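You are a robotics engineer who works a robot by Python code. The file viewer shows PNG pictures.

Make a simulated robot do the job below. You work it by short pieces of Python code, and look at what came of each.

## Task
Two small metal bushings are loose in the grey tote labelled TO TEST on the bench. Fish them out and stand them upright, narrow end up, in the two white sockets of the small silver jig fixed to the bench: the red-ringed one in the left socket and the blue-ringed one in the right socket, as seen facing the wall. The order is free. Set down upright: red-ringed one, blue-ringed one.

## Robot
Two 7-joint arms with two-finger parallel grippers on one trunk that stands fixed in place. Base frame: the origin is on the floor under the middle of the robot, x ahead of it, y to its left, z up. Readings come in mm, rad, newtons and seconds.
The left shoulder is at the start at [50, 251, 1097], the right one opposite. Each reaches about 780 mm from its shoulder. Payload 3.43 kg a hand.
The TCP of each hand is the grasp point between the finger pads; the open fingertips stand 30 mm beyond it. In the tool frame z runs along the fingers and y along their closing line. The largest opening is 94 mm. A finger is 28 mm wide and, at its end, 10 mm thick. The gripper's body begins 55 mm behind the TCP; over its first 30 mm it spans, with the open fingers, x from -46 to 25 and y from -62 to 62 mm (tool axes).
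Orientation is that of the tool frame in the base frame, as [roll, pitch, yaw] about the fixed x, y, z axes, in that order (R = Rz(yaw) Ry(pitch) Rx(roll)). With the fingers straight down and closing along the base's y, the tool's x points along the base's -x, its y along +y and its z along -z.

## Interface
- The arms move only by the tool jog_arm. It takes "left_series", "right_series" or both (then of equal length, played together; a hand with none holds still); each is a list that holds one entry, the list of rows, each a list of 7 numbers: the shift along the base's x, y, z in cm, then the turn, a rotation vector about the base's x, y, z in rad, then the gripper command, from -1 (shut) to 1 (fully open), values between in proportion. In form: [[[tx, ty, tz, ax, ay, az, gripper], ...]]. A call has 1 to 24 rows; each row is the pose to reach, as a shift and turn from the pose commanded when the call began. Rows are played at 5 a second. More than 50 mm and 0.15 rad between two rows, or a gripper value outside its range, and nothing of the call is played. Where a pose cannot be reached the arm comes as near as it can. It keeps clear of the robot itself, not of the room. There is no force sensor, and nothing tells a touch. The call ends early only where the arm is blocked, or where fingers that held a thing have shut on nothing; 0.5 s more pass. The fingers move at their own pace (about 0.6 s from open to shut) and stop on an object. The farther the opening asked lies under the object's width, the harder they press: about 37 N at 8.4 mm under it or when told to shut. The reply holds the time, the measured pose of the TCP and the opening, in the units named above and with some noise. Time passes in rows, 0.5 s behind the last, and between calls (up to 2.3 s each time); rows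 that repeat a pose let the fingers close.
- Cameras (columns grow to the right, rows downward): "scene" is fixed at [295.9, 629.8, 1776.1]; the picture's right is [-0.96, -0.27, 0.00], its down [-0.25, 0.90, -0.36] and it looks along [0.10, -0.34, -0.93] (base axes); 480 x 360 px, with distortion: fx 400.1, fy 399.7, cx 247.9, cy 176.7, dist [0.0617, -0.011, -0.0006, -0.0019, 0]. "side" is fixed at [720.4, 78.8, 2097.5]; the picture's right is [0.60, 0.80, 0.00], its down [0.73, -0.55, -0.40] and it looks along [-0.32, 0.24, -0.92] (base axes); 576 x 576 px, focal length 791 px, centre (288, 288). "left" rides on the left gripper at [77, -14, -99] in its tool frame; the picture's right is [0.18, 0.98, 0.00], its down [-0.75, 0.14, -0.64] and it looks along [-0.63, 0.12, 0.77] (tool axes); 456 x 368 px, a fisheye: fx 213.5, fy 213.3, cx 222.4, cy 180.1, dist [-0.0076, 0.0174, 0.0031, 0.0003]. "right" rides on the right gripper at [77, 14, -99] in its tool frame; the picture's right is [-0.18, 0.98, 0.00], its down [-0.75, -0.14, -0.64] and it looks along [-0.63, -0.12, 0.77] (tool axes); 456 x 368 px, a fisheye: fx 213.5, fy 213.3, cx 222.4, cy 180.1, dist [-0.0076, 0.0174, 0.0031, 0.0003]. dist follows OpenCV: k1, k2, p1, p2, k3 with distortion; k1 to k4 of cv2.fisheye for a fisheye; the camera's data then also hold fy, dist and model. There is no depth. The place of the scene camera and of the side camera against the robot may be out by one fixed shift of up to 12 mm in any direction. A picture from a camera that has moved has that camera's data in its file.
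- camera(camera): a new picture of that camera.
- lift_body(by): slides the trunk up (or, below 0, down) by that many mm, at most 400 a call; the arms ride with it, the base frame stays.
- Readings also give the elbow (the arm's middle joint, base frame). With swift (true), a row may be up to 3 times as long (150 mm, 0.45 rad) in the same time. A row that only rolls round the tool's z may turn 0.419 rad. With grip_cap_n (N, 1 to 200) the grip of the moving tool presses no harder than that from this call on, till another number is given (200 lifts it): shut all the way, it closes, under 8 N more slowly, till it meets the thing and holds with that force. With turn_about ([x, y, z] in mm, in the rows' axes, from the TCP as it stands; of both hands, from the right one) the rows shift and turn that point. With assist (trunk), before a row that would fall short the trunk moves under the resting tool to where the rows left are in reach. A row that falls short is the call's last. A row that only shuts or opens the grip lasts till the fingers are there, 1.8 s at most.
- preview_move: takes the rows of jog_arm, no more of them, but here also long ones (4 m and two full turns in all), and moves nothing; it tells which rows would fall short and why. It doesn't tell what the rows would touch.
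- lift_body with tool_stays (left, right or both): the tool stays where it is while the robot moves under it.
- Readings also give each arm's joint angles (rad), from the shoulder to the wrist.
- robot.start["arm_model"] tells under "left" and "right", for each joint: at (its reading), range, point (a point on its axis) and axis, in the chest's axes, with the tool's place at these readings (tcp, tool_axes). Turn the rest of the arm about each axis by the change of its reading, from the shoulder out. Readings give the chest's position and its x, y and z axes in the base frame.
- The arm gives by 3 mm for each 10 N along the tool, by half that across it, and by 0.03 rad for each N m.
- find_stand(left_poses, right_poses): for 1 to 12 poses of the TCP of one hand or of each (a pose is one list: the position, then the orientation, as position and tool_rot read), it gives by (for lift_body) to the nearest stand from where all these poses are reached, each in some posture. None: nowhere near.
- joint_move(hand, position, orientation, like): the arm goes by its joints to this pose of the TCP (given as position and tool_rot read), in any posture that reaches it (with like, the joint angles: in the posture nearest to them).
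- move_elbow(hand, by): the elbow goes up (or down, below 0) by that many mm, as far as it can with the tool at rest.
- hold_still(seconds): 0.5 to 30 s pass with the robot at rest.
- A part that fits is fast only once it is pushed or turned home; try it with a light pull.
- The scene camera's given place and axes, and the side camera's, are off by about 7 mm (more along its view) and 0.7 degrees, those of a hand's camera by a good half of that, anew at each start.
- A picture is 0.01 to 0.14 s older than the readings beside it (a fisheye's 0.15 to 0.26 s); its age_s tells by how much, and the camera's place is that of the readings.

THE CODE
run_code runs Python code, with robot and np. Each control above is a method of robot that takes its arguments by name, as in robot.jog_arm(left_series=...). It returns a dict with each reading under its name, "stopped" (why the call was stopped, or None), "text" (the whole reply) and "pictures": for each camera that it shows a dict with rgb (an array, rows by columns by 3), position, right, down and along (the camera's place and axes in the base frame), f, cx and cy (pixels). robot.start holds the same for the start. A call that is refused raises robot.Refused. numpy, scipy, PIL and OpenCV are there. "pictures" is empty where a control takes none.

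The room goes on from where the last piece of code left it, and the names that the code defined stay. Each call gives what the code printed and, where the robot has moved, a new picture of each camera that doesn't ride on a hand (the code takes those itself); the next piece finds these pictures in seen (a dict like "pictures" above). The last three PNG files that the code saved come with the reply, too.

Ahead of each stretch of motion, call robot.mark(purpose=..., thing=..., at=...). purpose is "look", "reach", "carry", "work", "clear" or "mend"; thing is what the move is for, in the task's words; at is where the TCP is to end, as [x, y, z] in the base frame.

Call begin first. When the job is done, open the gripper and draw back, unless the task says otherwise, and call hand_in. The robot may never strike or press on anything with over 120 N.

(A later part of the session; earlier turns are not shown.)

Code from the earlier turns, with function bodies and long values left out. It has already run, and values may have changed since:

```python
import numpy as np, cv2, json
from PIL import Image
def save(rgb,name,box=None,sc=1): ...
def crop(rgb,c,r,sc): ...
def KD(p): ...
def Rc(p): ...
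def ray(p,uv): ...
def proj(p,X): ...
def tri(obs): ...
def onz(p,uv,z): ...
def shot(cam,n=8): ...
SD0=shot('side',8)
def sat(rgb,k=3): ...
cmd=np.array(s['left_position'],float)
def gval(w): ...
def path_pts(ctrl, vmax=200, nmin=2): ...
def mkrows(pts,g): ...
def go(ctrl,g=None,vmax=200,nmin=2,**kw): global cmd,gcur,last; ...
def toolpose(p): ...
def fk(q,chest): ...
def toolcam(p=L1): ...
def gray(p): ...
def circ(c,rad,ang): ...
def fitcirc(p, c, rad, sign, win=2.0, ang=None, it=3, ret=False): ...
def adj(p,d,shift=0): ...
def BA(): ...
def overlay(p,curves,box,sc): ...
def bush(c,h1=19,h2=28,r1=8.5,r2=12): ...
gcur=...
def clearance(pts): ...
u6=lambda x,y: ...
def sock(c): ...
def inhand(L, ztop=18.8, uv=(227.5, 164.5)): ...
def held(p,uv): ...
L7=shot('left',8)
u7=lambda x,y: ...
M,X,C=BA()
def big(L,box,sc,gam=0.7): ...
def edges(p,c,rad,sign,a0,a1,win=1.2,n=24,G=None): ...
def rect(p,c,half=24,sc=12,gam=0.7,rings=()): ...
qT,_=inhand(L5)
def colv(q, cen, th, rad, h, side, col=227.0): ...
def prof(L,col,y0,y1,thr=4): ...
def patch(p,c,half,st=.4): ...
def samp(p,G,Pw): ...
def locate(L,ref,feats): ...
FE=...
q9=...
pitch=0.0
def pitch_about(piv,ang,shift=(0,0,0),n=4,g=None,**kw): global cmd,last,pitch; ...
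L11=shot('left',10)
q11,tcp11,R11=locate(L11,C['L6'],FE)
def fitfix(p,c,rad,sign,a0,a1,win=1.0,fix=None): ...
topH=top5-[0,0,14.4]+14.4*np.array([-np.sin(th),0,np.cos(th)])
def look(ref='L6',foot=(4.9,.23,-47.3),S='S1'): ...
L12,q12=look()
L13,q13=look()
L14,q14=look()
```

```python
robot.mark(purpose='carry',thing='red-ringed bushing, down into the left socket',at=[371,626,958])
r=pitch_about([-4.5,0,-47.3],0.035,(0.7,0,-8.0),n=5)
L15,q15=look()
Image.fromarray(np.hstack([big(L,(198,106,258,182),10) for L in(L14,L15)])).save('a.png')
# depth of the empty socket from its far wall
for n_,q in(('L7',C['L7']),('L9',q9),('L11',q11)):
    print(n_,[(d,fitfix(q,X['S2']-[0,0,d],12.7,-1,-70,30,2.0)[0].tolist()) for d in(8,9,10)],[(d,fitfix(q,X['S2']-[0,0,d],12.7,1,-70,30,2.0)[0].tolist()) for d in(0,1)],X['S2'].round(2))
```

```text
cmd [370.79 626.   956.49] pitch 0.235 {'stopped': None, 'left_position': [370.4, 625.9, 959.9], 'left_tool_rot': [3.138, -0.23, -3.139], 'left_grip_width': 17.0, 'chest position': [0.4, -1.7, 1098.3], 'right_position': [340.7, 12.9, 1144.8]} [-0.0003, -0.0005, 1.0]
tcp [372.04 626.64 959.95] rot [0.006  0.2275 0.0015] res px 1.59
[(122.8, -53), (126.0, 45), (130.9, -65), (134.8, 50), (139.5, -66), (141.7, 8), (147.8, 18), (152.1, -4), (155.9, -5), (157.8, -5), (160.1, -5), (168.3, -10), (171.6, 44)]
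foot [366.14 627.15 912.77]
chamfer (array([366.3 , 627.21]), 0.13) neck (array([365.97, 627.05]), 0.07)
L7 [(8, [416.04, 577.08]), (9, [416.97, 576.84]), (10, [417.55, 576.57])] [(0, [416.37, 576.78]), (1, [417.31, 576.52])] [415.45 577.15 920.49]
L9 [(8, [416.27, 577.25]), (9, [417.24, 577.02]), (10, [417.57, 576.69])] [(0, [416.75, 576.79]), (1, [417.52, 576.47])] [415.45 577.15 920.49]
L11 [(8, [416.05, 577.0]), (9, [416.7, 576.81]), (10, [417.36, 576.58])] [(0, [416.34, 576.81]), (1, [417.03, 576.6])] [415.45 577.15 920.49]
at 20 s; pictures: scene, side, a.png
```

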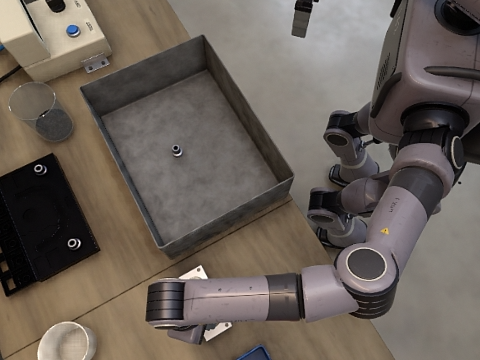

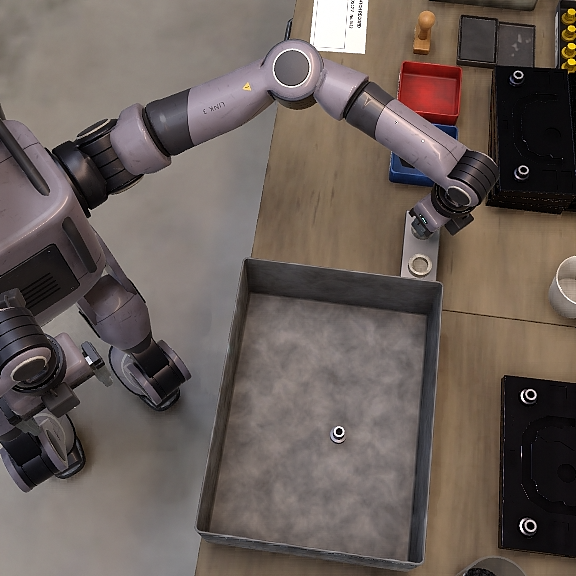

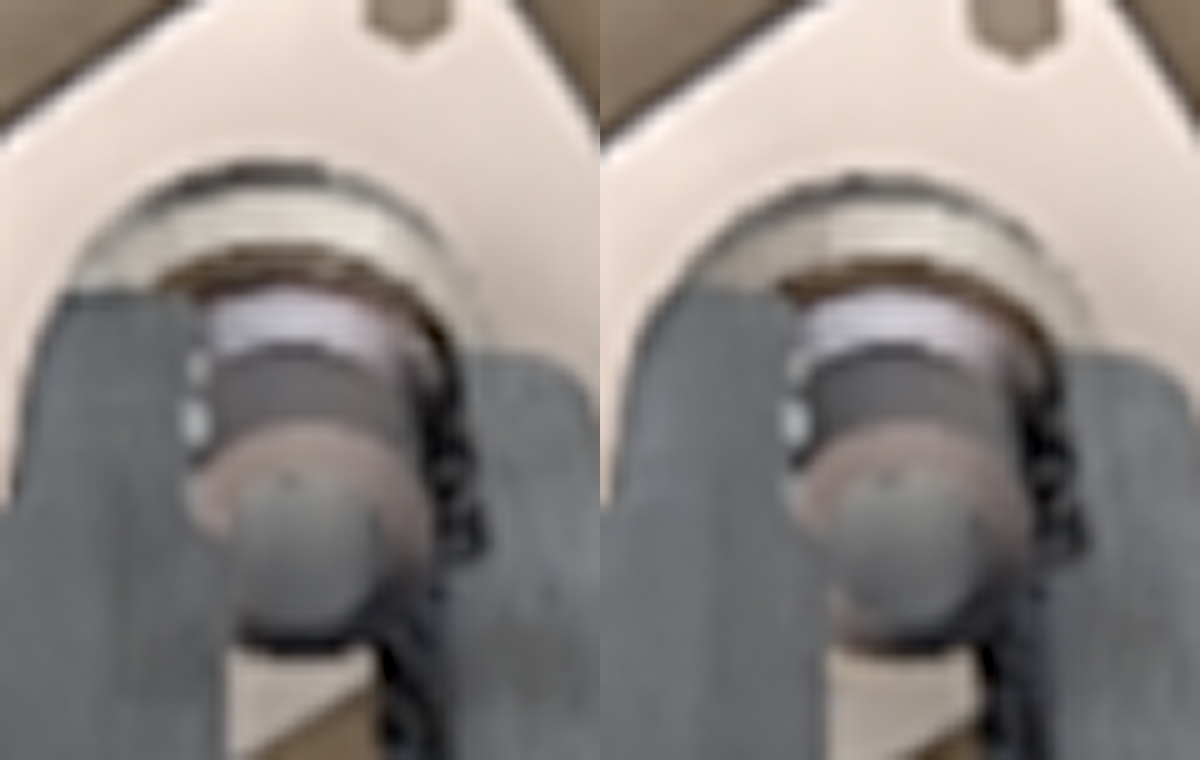

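```python
def plan(ctrl,g=None,vmax=220,p1=None,span=(.2,.8),nmin=2):
    pts=path_pts([cmd]+list(ctrl),vmax,nmin); rows=mkrows(pts,g); n=len(rows)
    if p1 is not None:
        u=np.clip((np.arange(1,n+1)/n-span[0])/(span[1]-span[0]),0,1)
        for row,k in zip(rows,3*u**2-2*u**3): row[4]=float((p1-pitch)*k)
    return pts,rows
def play(pts,rows,**kw):
    global cmd,gcur,pitch,last
    last=robot.jog_arm(left_series=[rows],**kw); cmd=np.array(pts[-1],float); gcur=rows[-1][6]; pitch+=rows[-1][4]
    print('cmd',cmd.round(2),'pitch',round(pitch,3),{k:last[k] for k in('stopped','left_position','left_tool_rot','left_grip_width','chest position')},last['chest axes'][2]); return last
ctrl=[[372,626,1040],[405,565,1102],[490,415,1102],[550,303,1030],[553.6,297,976]]
pts,rows=plan(ctrl,p1=0,vmax=235); pv=robot.preview_move(left_series=[rows])['text']; print(pv,clearance(pts)+14,len(rows))
if 'every row' in pv:
    robot.mark(purpose='clear',thing='red-ringed bushing, seated in the left socket',at=[372,626,1040])
    r=play([cmd+[0,0,2.5]],[[0,0,.25,0,0,0,-1],[0,0,.25,0,0,0,gval(34)]])
    if r['left_grip_width']>30:
        robot.mark(purpose='reach',thing='blue-ringed bushing',at=[553,298,947])
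        r=play(*plan(ctrl,p1=0,vmax=235))
        robot.camera(camera='left'); L16=shot('left',8); p=adj(L16,M['left']); print(toolpose(L16)[0],fitcirc(p,X['B'],5,1),X['B'])
        SD16=shot('side',6); SC16=shot('scene',6)
        Image.fromarray(np.hstack([big(L16,(190,105,262,177),8),np.vstack([big(SD16,(398,200,446,248),6),big(SC16,(187,294,235,342),6)])])).save('a.png')
```

```text
every row is in reach 40.64730892131183 17
cmd [370.79 626.   958.99] pitch 0.235 {'stopped': None, 'left_position': [369.2, 627.2, 956.9], 'left_tool_rot': [3.138, -0.231, -3.141], 'left_grip_width': 33.5, 'chest position': [0.6, -1.4, 1098.1]} [0.0, -0.0001, 1.0]
cmd [553.6 297.  976. ] pitch 0.0 {'stopped': None, 'left_position': [552.2, 296.4, 975.5], 'left_tool_rot': [3.14, 0.004, 3.141], 'left_grip_width': 33.5, 'chest position': [0.8, 0.3, 1097.3]} [0.0, 0.0, 1.0]
[552.59556866 297.10366359 975.66746755] (array([552.59, 296.98, 931.07]), np.float64(4.99), 0.13, array([226.01, 142.66])) [552.94813606 297.60258197 931.07018885]
at 25 s; pictures: scene, side, a.png
```

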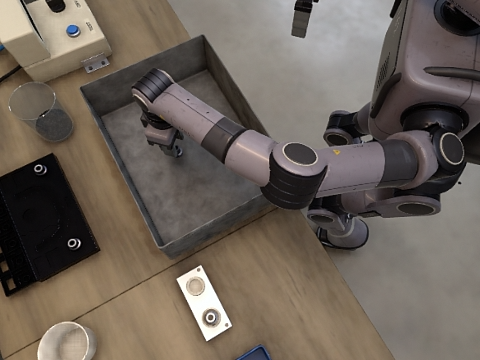

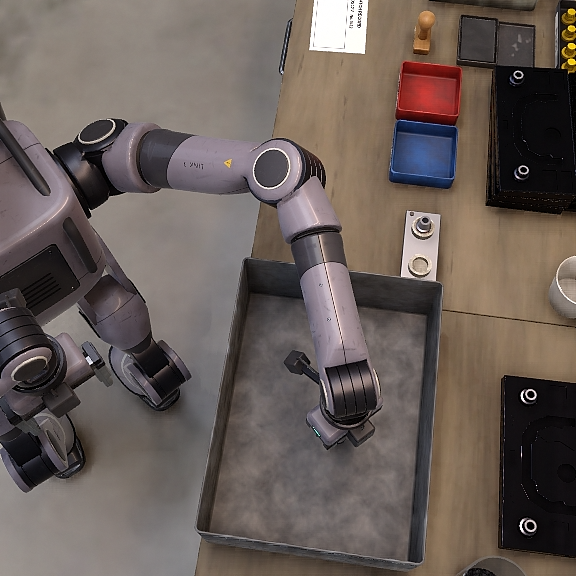

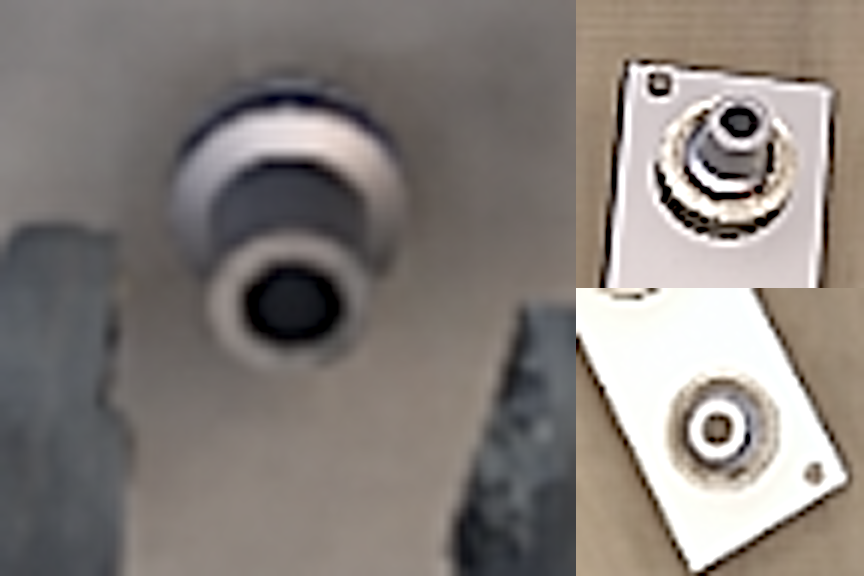

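```python
r=play(*plan([[554.0,297.0,946.8]],vmax=110,nmin=3))
robot.camera(camera='left'); L17=shot('left',6); p=adj(L17,M['left'])
f=fitcirc(p,X['B'],5,1); print(f,toolpose(L17)[0]); f17=f
ims=[big(L17,(190,115,262,187),8)]
if f[2]<0.3 and abs(f[1]-5)<0.5 and np.linalg.norm(f[0][:2]-X['B'][:2])<2.5:
    r=play([cmd],[[0,0,0,0,0,0,-1]])
    robot.camera(camera='left'); L18=shot('left',8); ims.append(big(L18,(190,115,262,187),8)); print(prof(L18,227,120,184)); print(inhand(L18,16,f[3])[1])
Image.fromarray(np.hstack(ims)).save('a.png')
```

```text
cmd [554.  297.  946.8] pitch 0.0 {'stopped': None, 'left_position': [552.4, 297.4, 946.9], 'left_tool_rot': [3.14, 0.004, 3.141], 'left_grip_width': 33.5, 'chest position': [0.8, 0.3, 1097.3]} [0.0, 0.0, 1.0]
(array([552.2 , 296.89, 931.07]), np.float64(5.02), 0.11, array([226.85, 165.37])) [552.89817326 297.26345759 945.17053437]
cmd [554.  297.  946.8] pitch 0.0 {'stopped': None, 'left_position': [552.4, 297.4, 946.8], 'left_tool_rot': [3.14, 0.004, 3.141], 'left_grip_width': 15.7, 'chest position': [0.8, 0.3, 1097.3]} [0.0, 0.0, 1.0]
[(122.6, -5), (128.1, -10), (129.4, 23), (131.1, -24), (133.2, -12), (135.3, 73), (141.6, -63), (155.5, 13), (159.4, -22), (171.6, 18), (174.4, 21)]
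(array([  0.7 ,   0.48, -16.  ]), np.float64(5.12), 0.16, array([227.66, 165.6 ]))
at 27 s; pictures: scene, side, a.png
```

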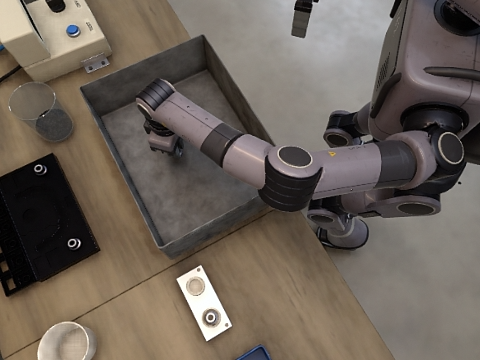

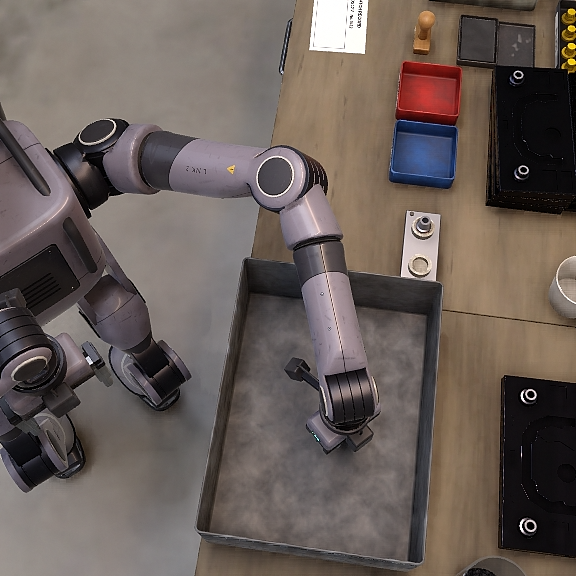

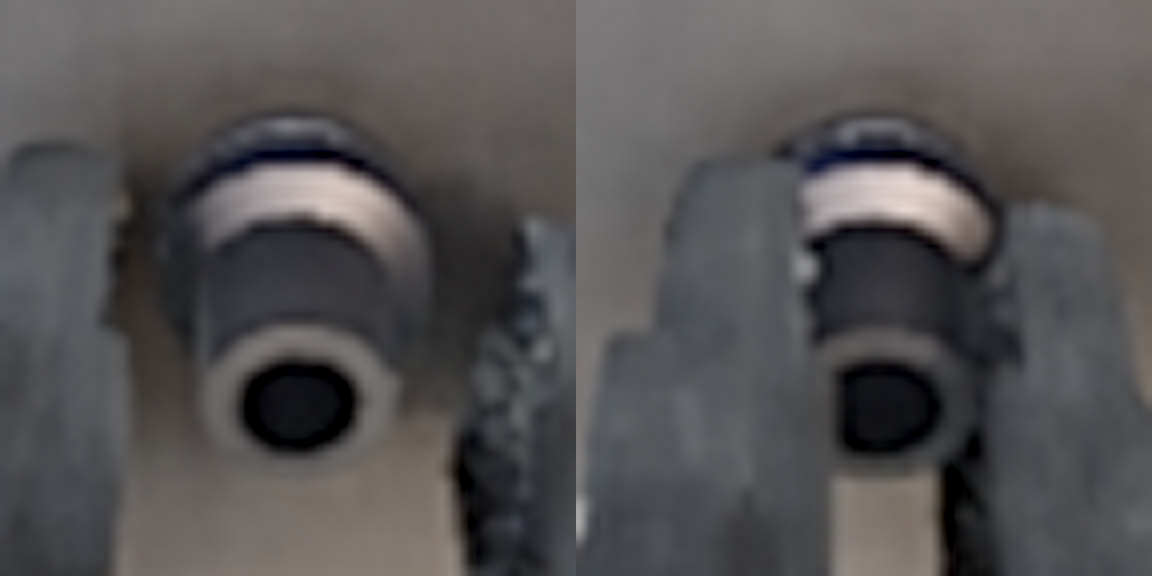

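```python
ctrl=[[553,299,1025],[495,415,1112],[420,565,1112],[415,575.7,1020],[415,575.7,969]]
pts,rows=plan(ctrl,p1=-0.05,vmax=230); pv=robot.preview_move(left_series=[rows])['text']; print(pv,clearance(pts),len(rows))
footB=np.array([0.25,0.4,-45.1])
def lookB():
    robot.camera(camera='left'); L=shot('left',10); q=adj(L,M['left']); R=Rc(q).T@Rc(qT); t=q['position']-R@qT['position']
    print('given tcp',t.round(1)); print(prof(L,227,112,182))
    q,t,R=locate(L,C['L6'],[(X['screw1'],5),(X['screw2'],5),(X['jigc1'],6),(X['jigc3'],6),(X['jigc2'],5)])
    print('foot',(t+R@footB).round(2),'chamfer',fitfix(q,X['S2'],15,1,130,222,1.5),'rim',fitfix(q,X['S2'],19.2,-1,140,220,1.5)); return L,q
if 'every row' in pv and clearance(pts)>20:
    robot.mark(purpose='carry',thing='blue-ringed bushing to the right socket',at=[415,577,957])
    r=play(pts,rows)
    L19,q19=lookB(); save(L19['rgb'],'a.png',None,2.5)
    Image.fromarray(np.hstack([big(L,(198,106,258,182),10) for L in(L7,L19)])).save('b.png')
```

```text
every row is in reach 32.686147460083475 17
cmd [415.  575.7 969. ] pitch -0.05 {'stopped': None, 'left_position': [413.8, 576.1, 968.9], 'left_tool_rot': [-3.141, 0.048, 3.141], 'left_grip_width': 15.7, 'chest position': [0.8, 0.4, 1097.3]} [0.0, 0.0001, 1.0]
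given tcp [413.3 576.8 967.8]
[(114.7, 6), (118.9, 23), (123.8, -36), (126.1, -28), (128.3, 34), (130.8, -21), (135.5, 35), (141.3, -24), (159.3, -10), (171.6, 28), (174.5, 15)]
tcp [414.13 576.46 968.85] rot [ 0.0002 -0.0481  0.0004] res px 0.55
foot [416.55 576.87 923.82] chamfer (array([416.6 , 577.55]), 0.2) rim (array([416.6 , 577.26]), 0.09)
at 30 s; pictures: scene, side, a.png, b.png
```

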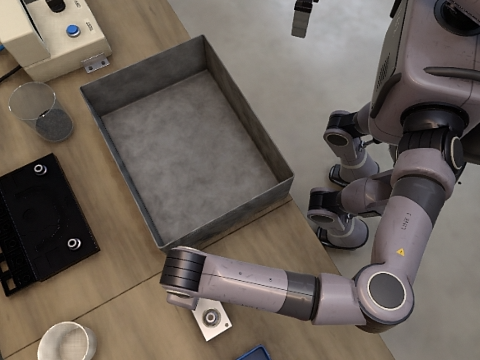

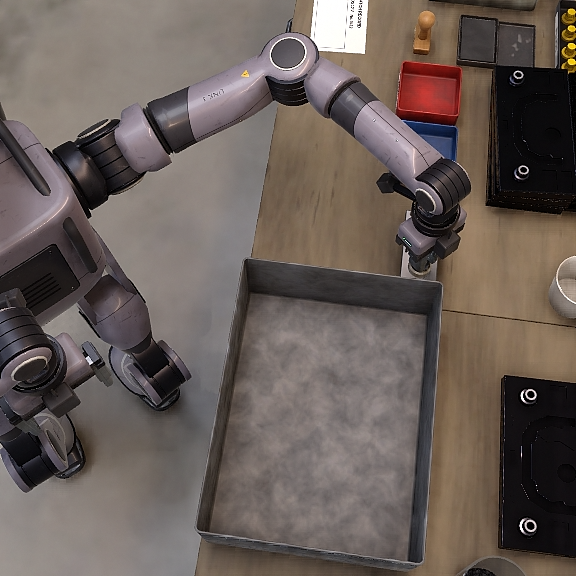

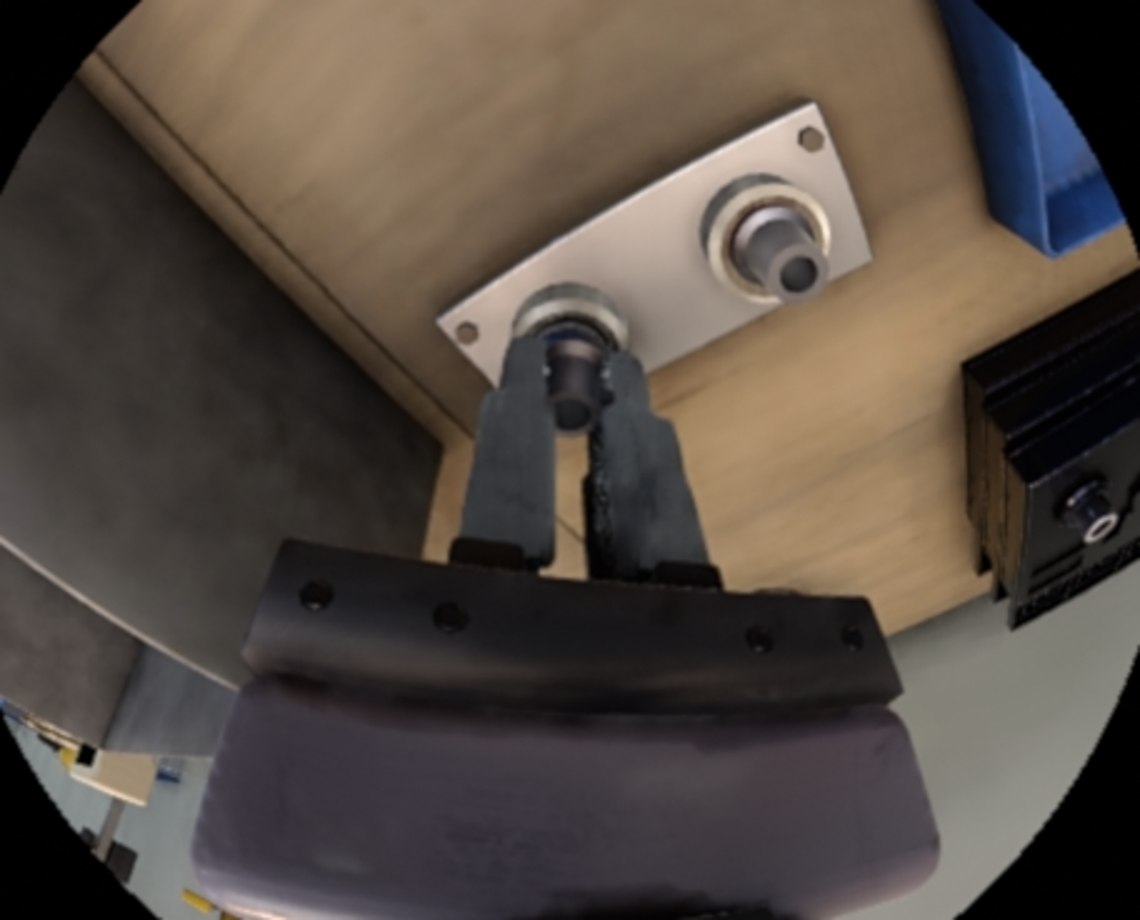

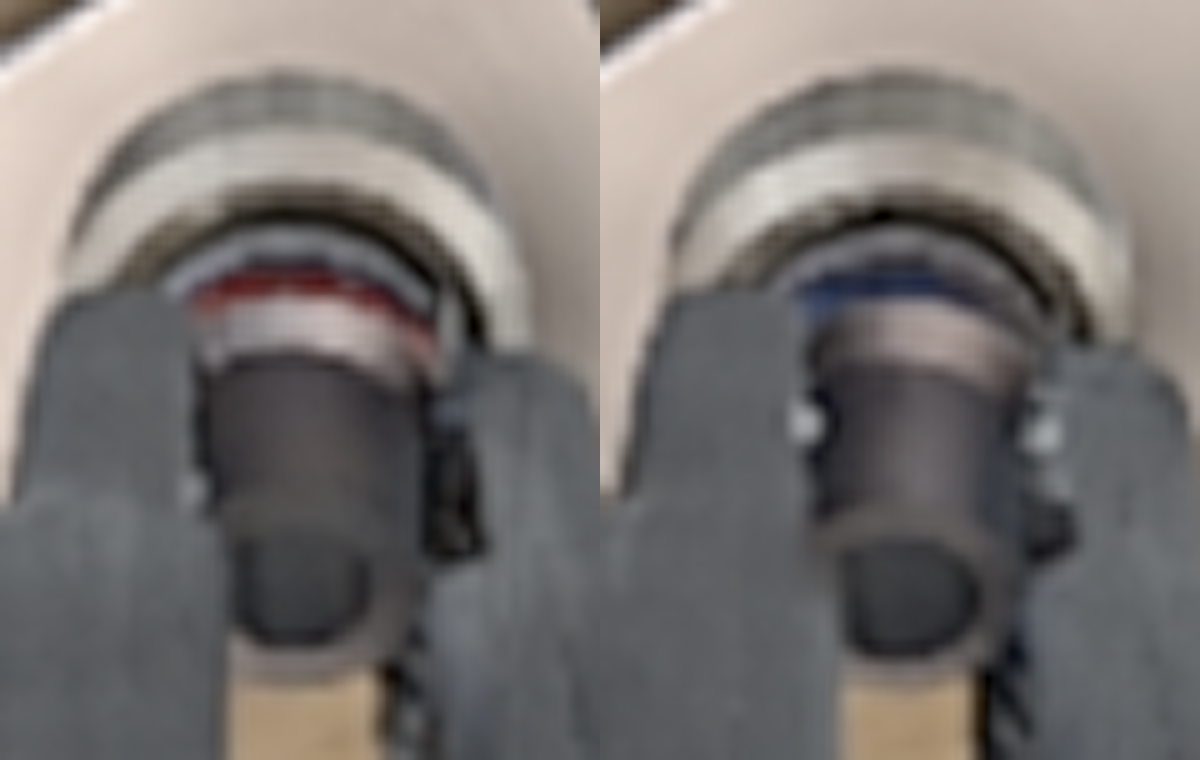

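```python
D=np.array([[0.1,0.4,-1.5],[0.1,0.6,-3.6],[-0.2,0.6,-5.0],[-0.7,0.6,-5.6],[-1.1,0.6,-6.0]])
r=play(cmd+D,mkrows(cmd+D,None))
L20,q20=lookB()
Image.fromarray(np.hstack([big(L,(198,106,258,182),10) for L in(L19,L20)])).save('b.png')
```

```text
cmd [413.9 576.3 963. ] pitch -0.05 {'stopped': None, 'left_position': [413.6, 576.3, 964.0], 'left_tool_rot': [3.138, 0.056, 3.141], 'left_grip_width': 15.7, 'chest position': [0.5, 0.0, 1097.4]} [-0.0003, -0.0004, 1.0]
given tcp [415.4 576.5 966.3]
[(113.2, -40), (115.5, 4), (120.1, 39), (125.3, -45), (129.0, 18), (131.0, -15), (135.4, 40), (141.3, -23), (146.4, 4), (159.3, -9), (171.6, 27), (174.5, 17)]
tcp [414.53 577.25 965.69] rot [ 0.0037 -0.0539  0.0001] res px 0.53
foot [417.21 577.82 920.67] chamfer (array([416.73, 577.58]), 0.16) rim (array([416.63, 577.24]), 0.08)
at 32 s; pictures: scene, side, b.png
```

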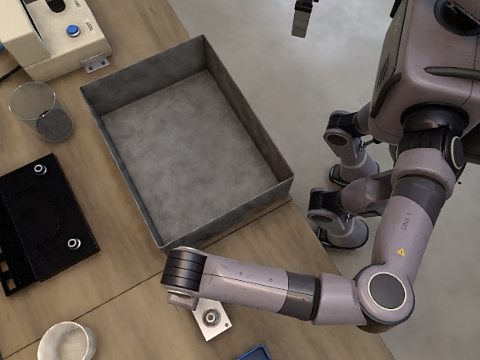

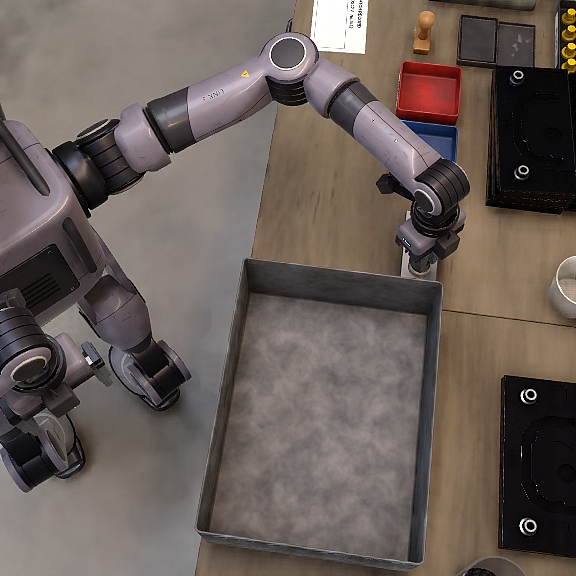

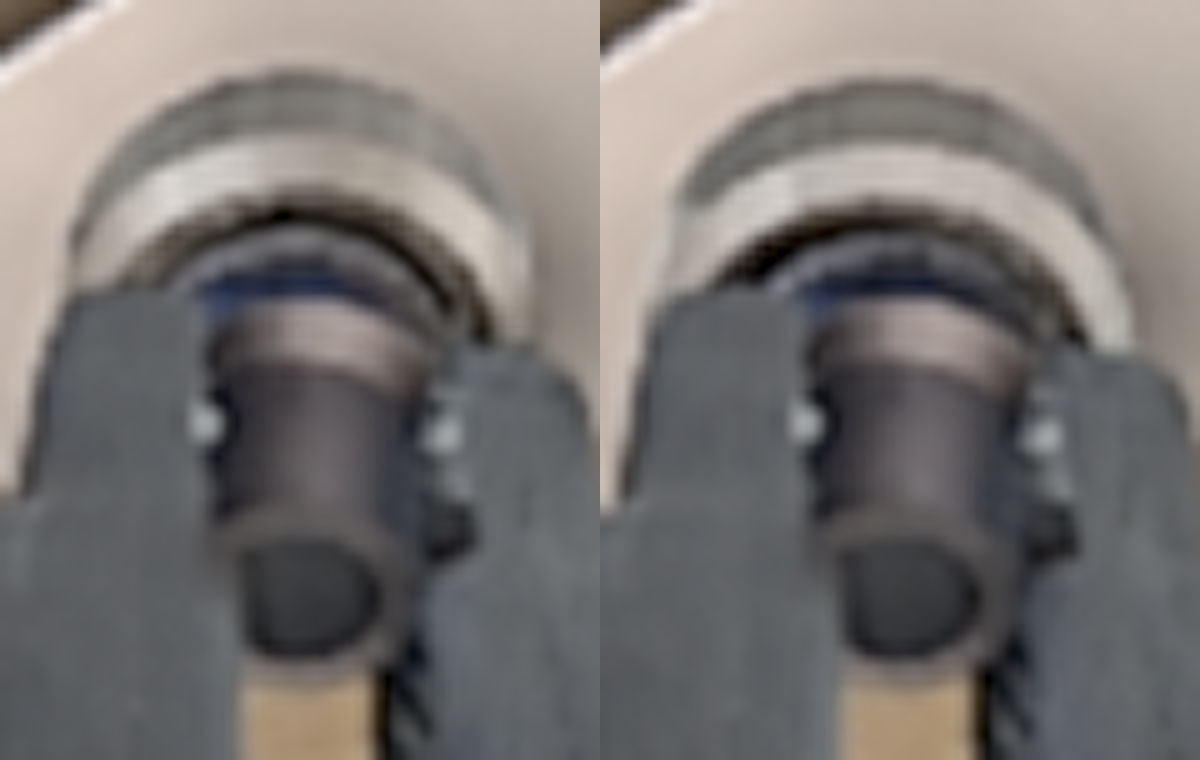

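```python
r=pitch_about([0,0,0],0,(-1.6,-0.3,0.0),n=4)
L21,q21=lookB()
Image.fromarray(np.hstack([big(L,(198,106,258,182),10) for L in(L20,L21)])).save('b.png')
```

```text
cmd [412.3 576.  963. ] pitch -0.05 {'stopped': None, 'left_position': [413.3, 576.6, 962.8], 'left_tool_rot': [3.141, 0.054, 3.139], 'left_grip_width': 15.7, 'chest position': [1.2, 0.4, 1097.3], 'right_position': [341.4, 14.0, 1145.7]} [0.0005, 0.0002, 1.0]
given tcp [412.8 577.7 963.3]
[(116.6, -29), (118.8, 6), (123.7, 21), (130.4, -32), (133.0, -20), (135.4, 39), (141.3, -22), (147.0, 5), (159.3, -9), (171.6, 28), (174.5, 9)]
tcp [413.14 577.08 962.11] rot [-0.0002 -0.0556 -0.0011] res px 0.49
foot [415.89 577.47 917.1 ] chamfer (array([416.84, 577.36]), 0.14) rim (array([416.64, 577.02]), 0.16)
at 33 s; pictures: scene, side, b.png
```

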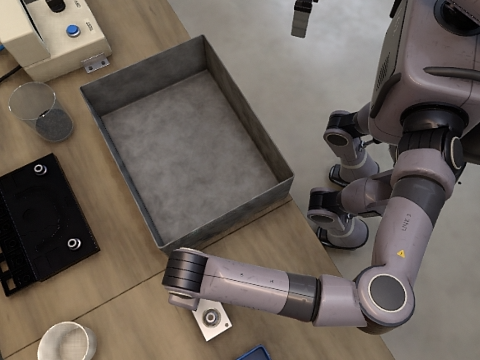

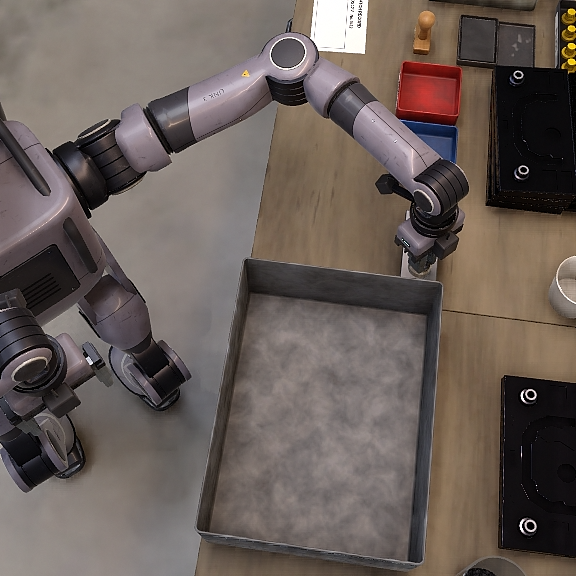

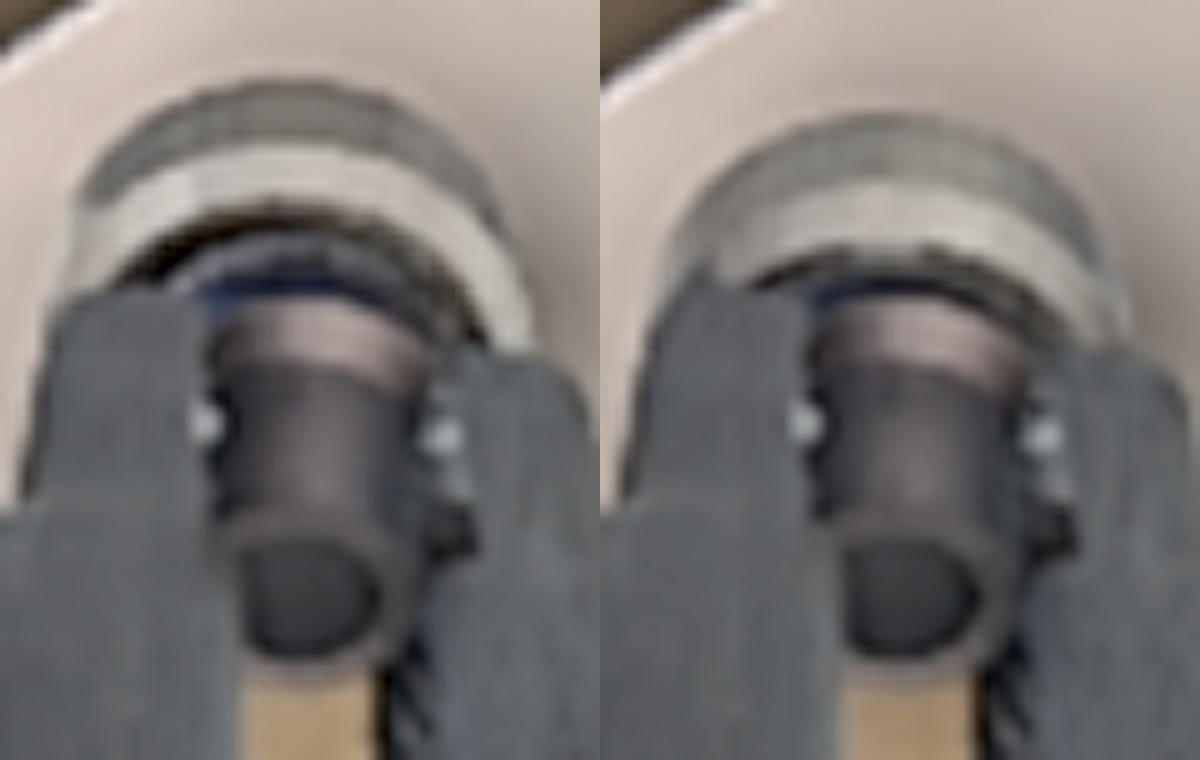

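```python
r=pitch_about([2.5,0,-45],0.05,(0.8,0,-7.8),n=5)
L22,q22=lookB()
Image.fromarray(np.hstack([big(L,(198,106,258,182),10) for L in(L21,L22)])).save('b.png')
```

```text
cmd [415.35 576.   955.27] pitch 0.0 {'stopped': None, 'left_position': [414.6, 576.0, 958.6], 'left_tool_rot': [3.14, 0.003, 3.141], 'left_grip_width': 15.7, 'chest position': [0.6, 0.0, 1097.4], 'right_position': [341.4, 12.4, 1145.2]} [-0.0002, -0.0004, 1.0]
given tcp [414.9 576.7 958.7]
[(119.1, -25), (126.0, 22), (131.9, -31), (133.0, -32), (135.5, 45), (141.4, -28), (159.3, -6), (171.7, 13), (174.5, 14)]
tcp [415.42 576.93 957.77] rot [ 0.0009 -0.0047 -0.    ] res px 0.75
foot [415.88 577.37 912.67] chamfer (array([416.89, 577.46]), 0.1) rim (array([416.78, 577.31]), 0.1)
at 34 s; pictures: scene, side, b.png
```

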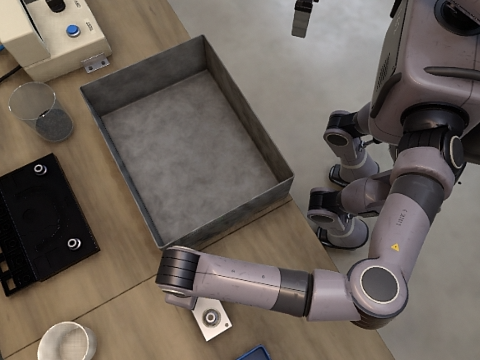

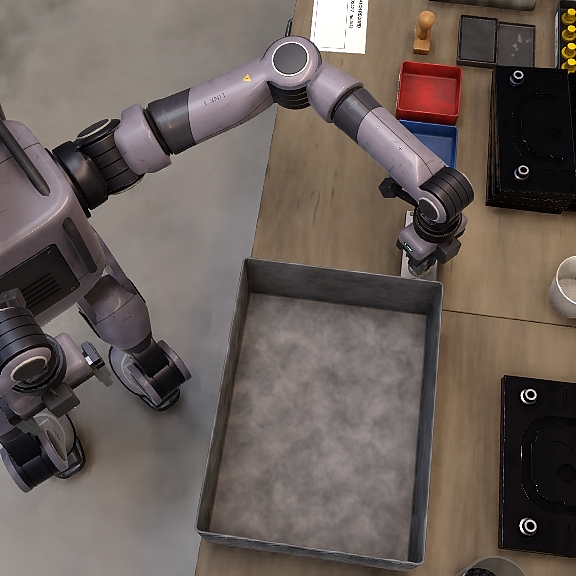

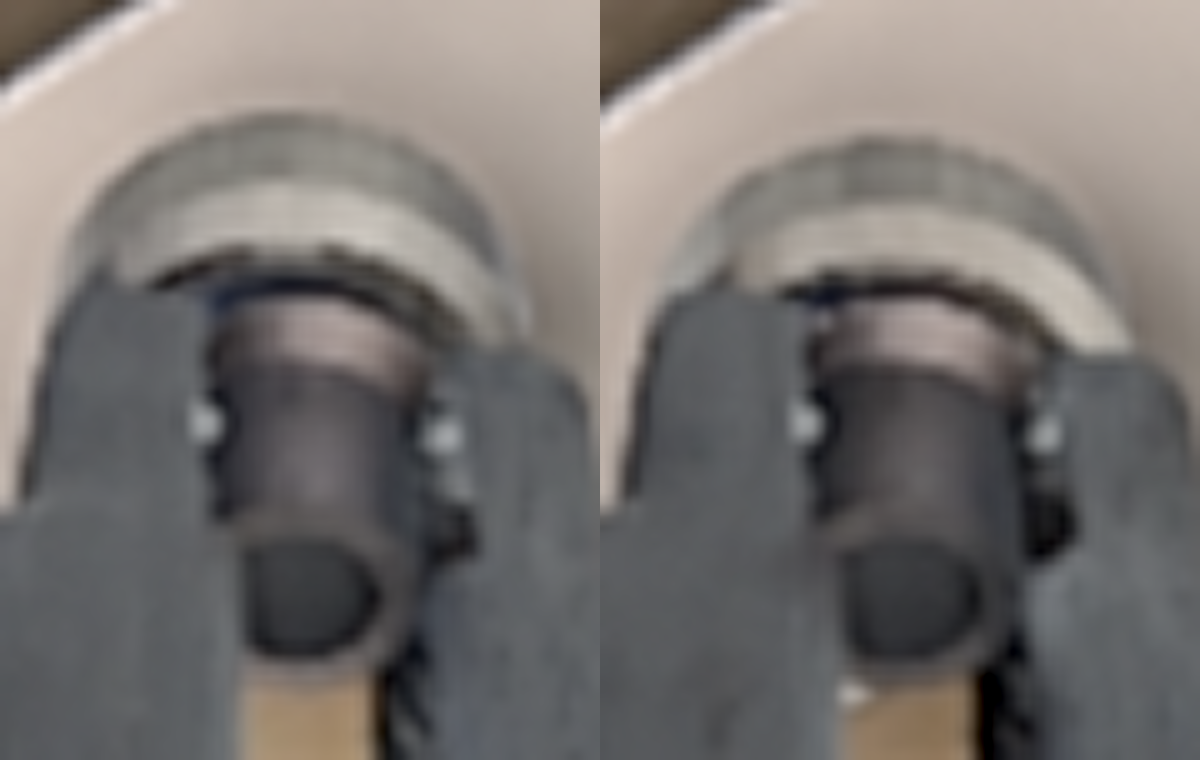

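```python
end=[345,545,1120]
robot.mark(purpose='clear',thing='blue-ringed bushing, seated in the right socket',at=end)
c1=cmd+[0,0,3.0]; pts=path_pts([c1,c1+[0,0,90],end],200); n=len(pts)
gs=[-1,gval(34)]+[gval(34)+(1-gval(34))*float(np.clip((p_[2]-1000)/90,0,1)) for p_ in pts]
allp=np.vstack([c1,c1,pts]); rows=mkrows(allp,gs); pv=robot.preview_move(left_series=[rows])['text']; print(pv)
if 'every row' in pv:
    r=play(allp[:2],rows[:2])
    if r['left_grip_width']>30: r=play(pts,mkrows(pts,gs[2:]))
robot.camera(camera='left'); L23=shot('left',8); SD23=shot('side',6); SC23=shot('scene',6)
Image.fromarray(np.hstack([big(SD23,(385,200,457,290),7),big(SC23,(168,258,240,348),7)])).save('a.png'); save(L23['rgb'],'b.png',None,2.5)
```

```text
every row is in reach
cmd [415.35 576.   958.27] pitch 0.0 {'stopped': None, 'left_position': [414.7, 575.5, 958.5], 'left_tool_rot': [3.14, 0.003, 3.141], 'left_grip_width': 34.5, 'chest position': [0.9, 0.3, 1097.3]} [0.0001, 0.0, 1.0]
cmd [ 345.  545. 1120.] pitch 0.0 {'stopped': None, 'left_position': [344.9, 545.0, 1119.9], 'left_tool_rot': [-3.141, 0.004, 3.14], 'left_grip_width': 93.8, 'chest position': [-0.3, 0.3, 1098.1]} [0.0, 0.0, 1.0]
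at 36 s; pictures: scene, side, a.png, b.png
```

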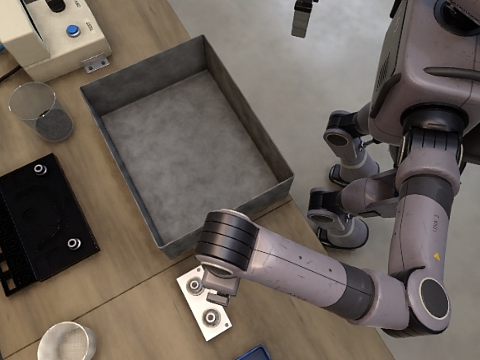

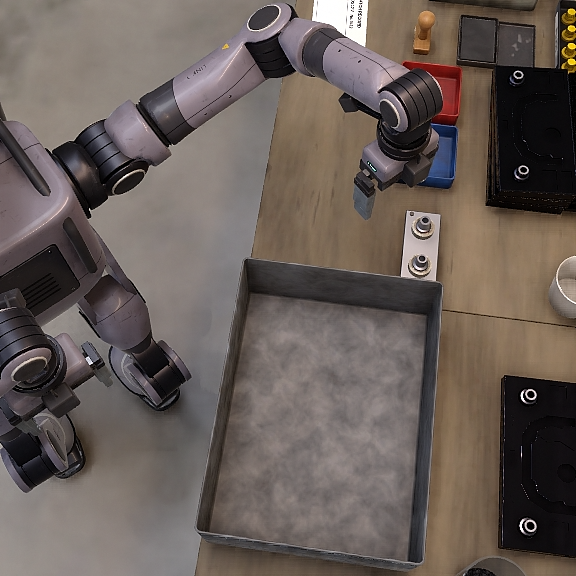

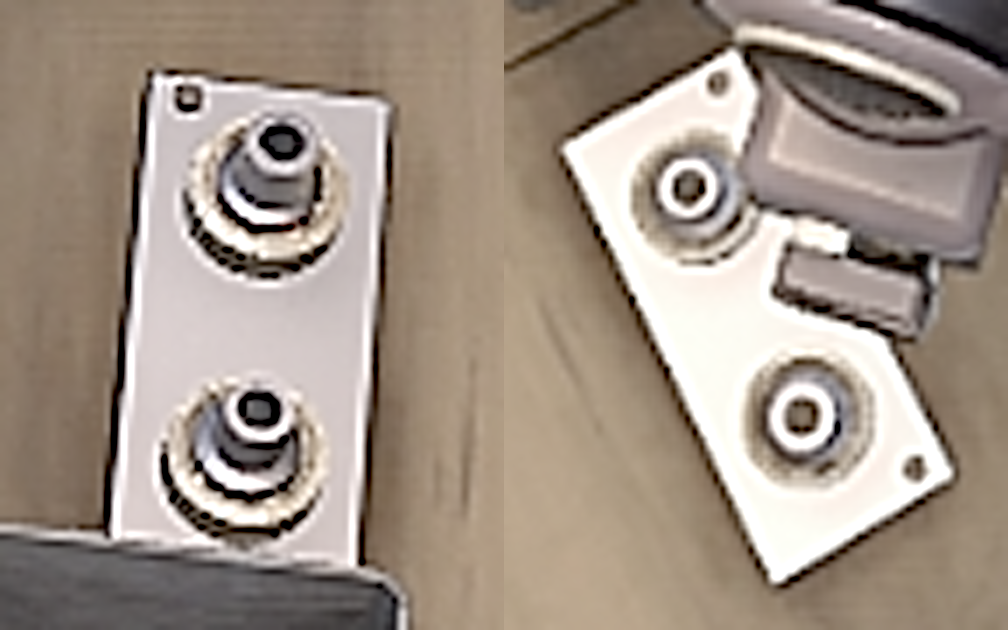

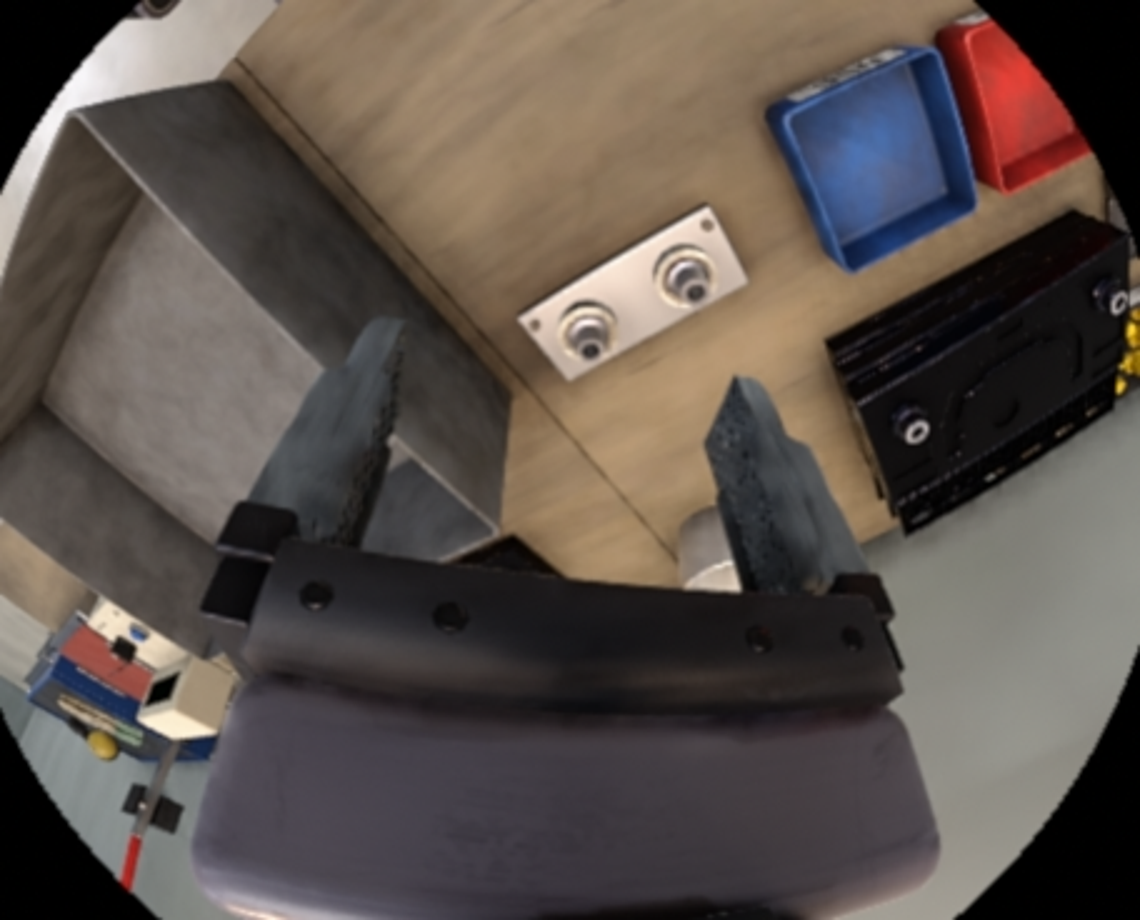

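```python
pl=adj(L23,M['left'])
for k,sd,sc,lf in(('S1',(281,142),(801,415),(696,292)),('S2',(258,409),(688,187),(591,350))):
    t=tri([(C['SD'],(385+sd[0]/7-.5,200+sd[1]/7-.5)),(C['SC'],(168+(sc[0]-504)/7-.5,258+sc[1]/7-.5)),(pl,(lf[0]/2.5-.5,lf[1]/2.5-.5))])
    print(k,t,(t[0]-X[k]).round(1))
d=np.abs(SD23['f32']/SD23['f32'].mean()-SD0['f32']/SD0['f32'].mean()).mean(2)
Image.fromarray(np.clip(d*300,0,255).astype(np.uint8)).save('a.png')
```

```text
S1 (array([365. , 627.4, 941.2]), [0.1, 1.4, 1.4]) [-1.8  0.5 20.7]
S2 (array([414.6, 577.4, 941.1]), [0.4, 1.2, 0.9]) [-0.8  0.2 20.6]
at 36 s; pictures: a.png
```

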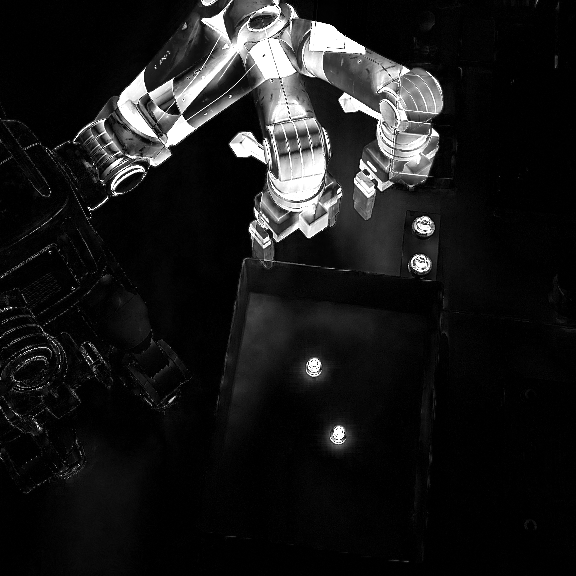

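Request:
hand_in()

```text
Handed in.
```

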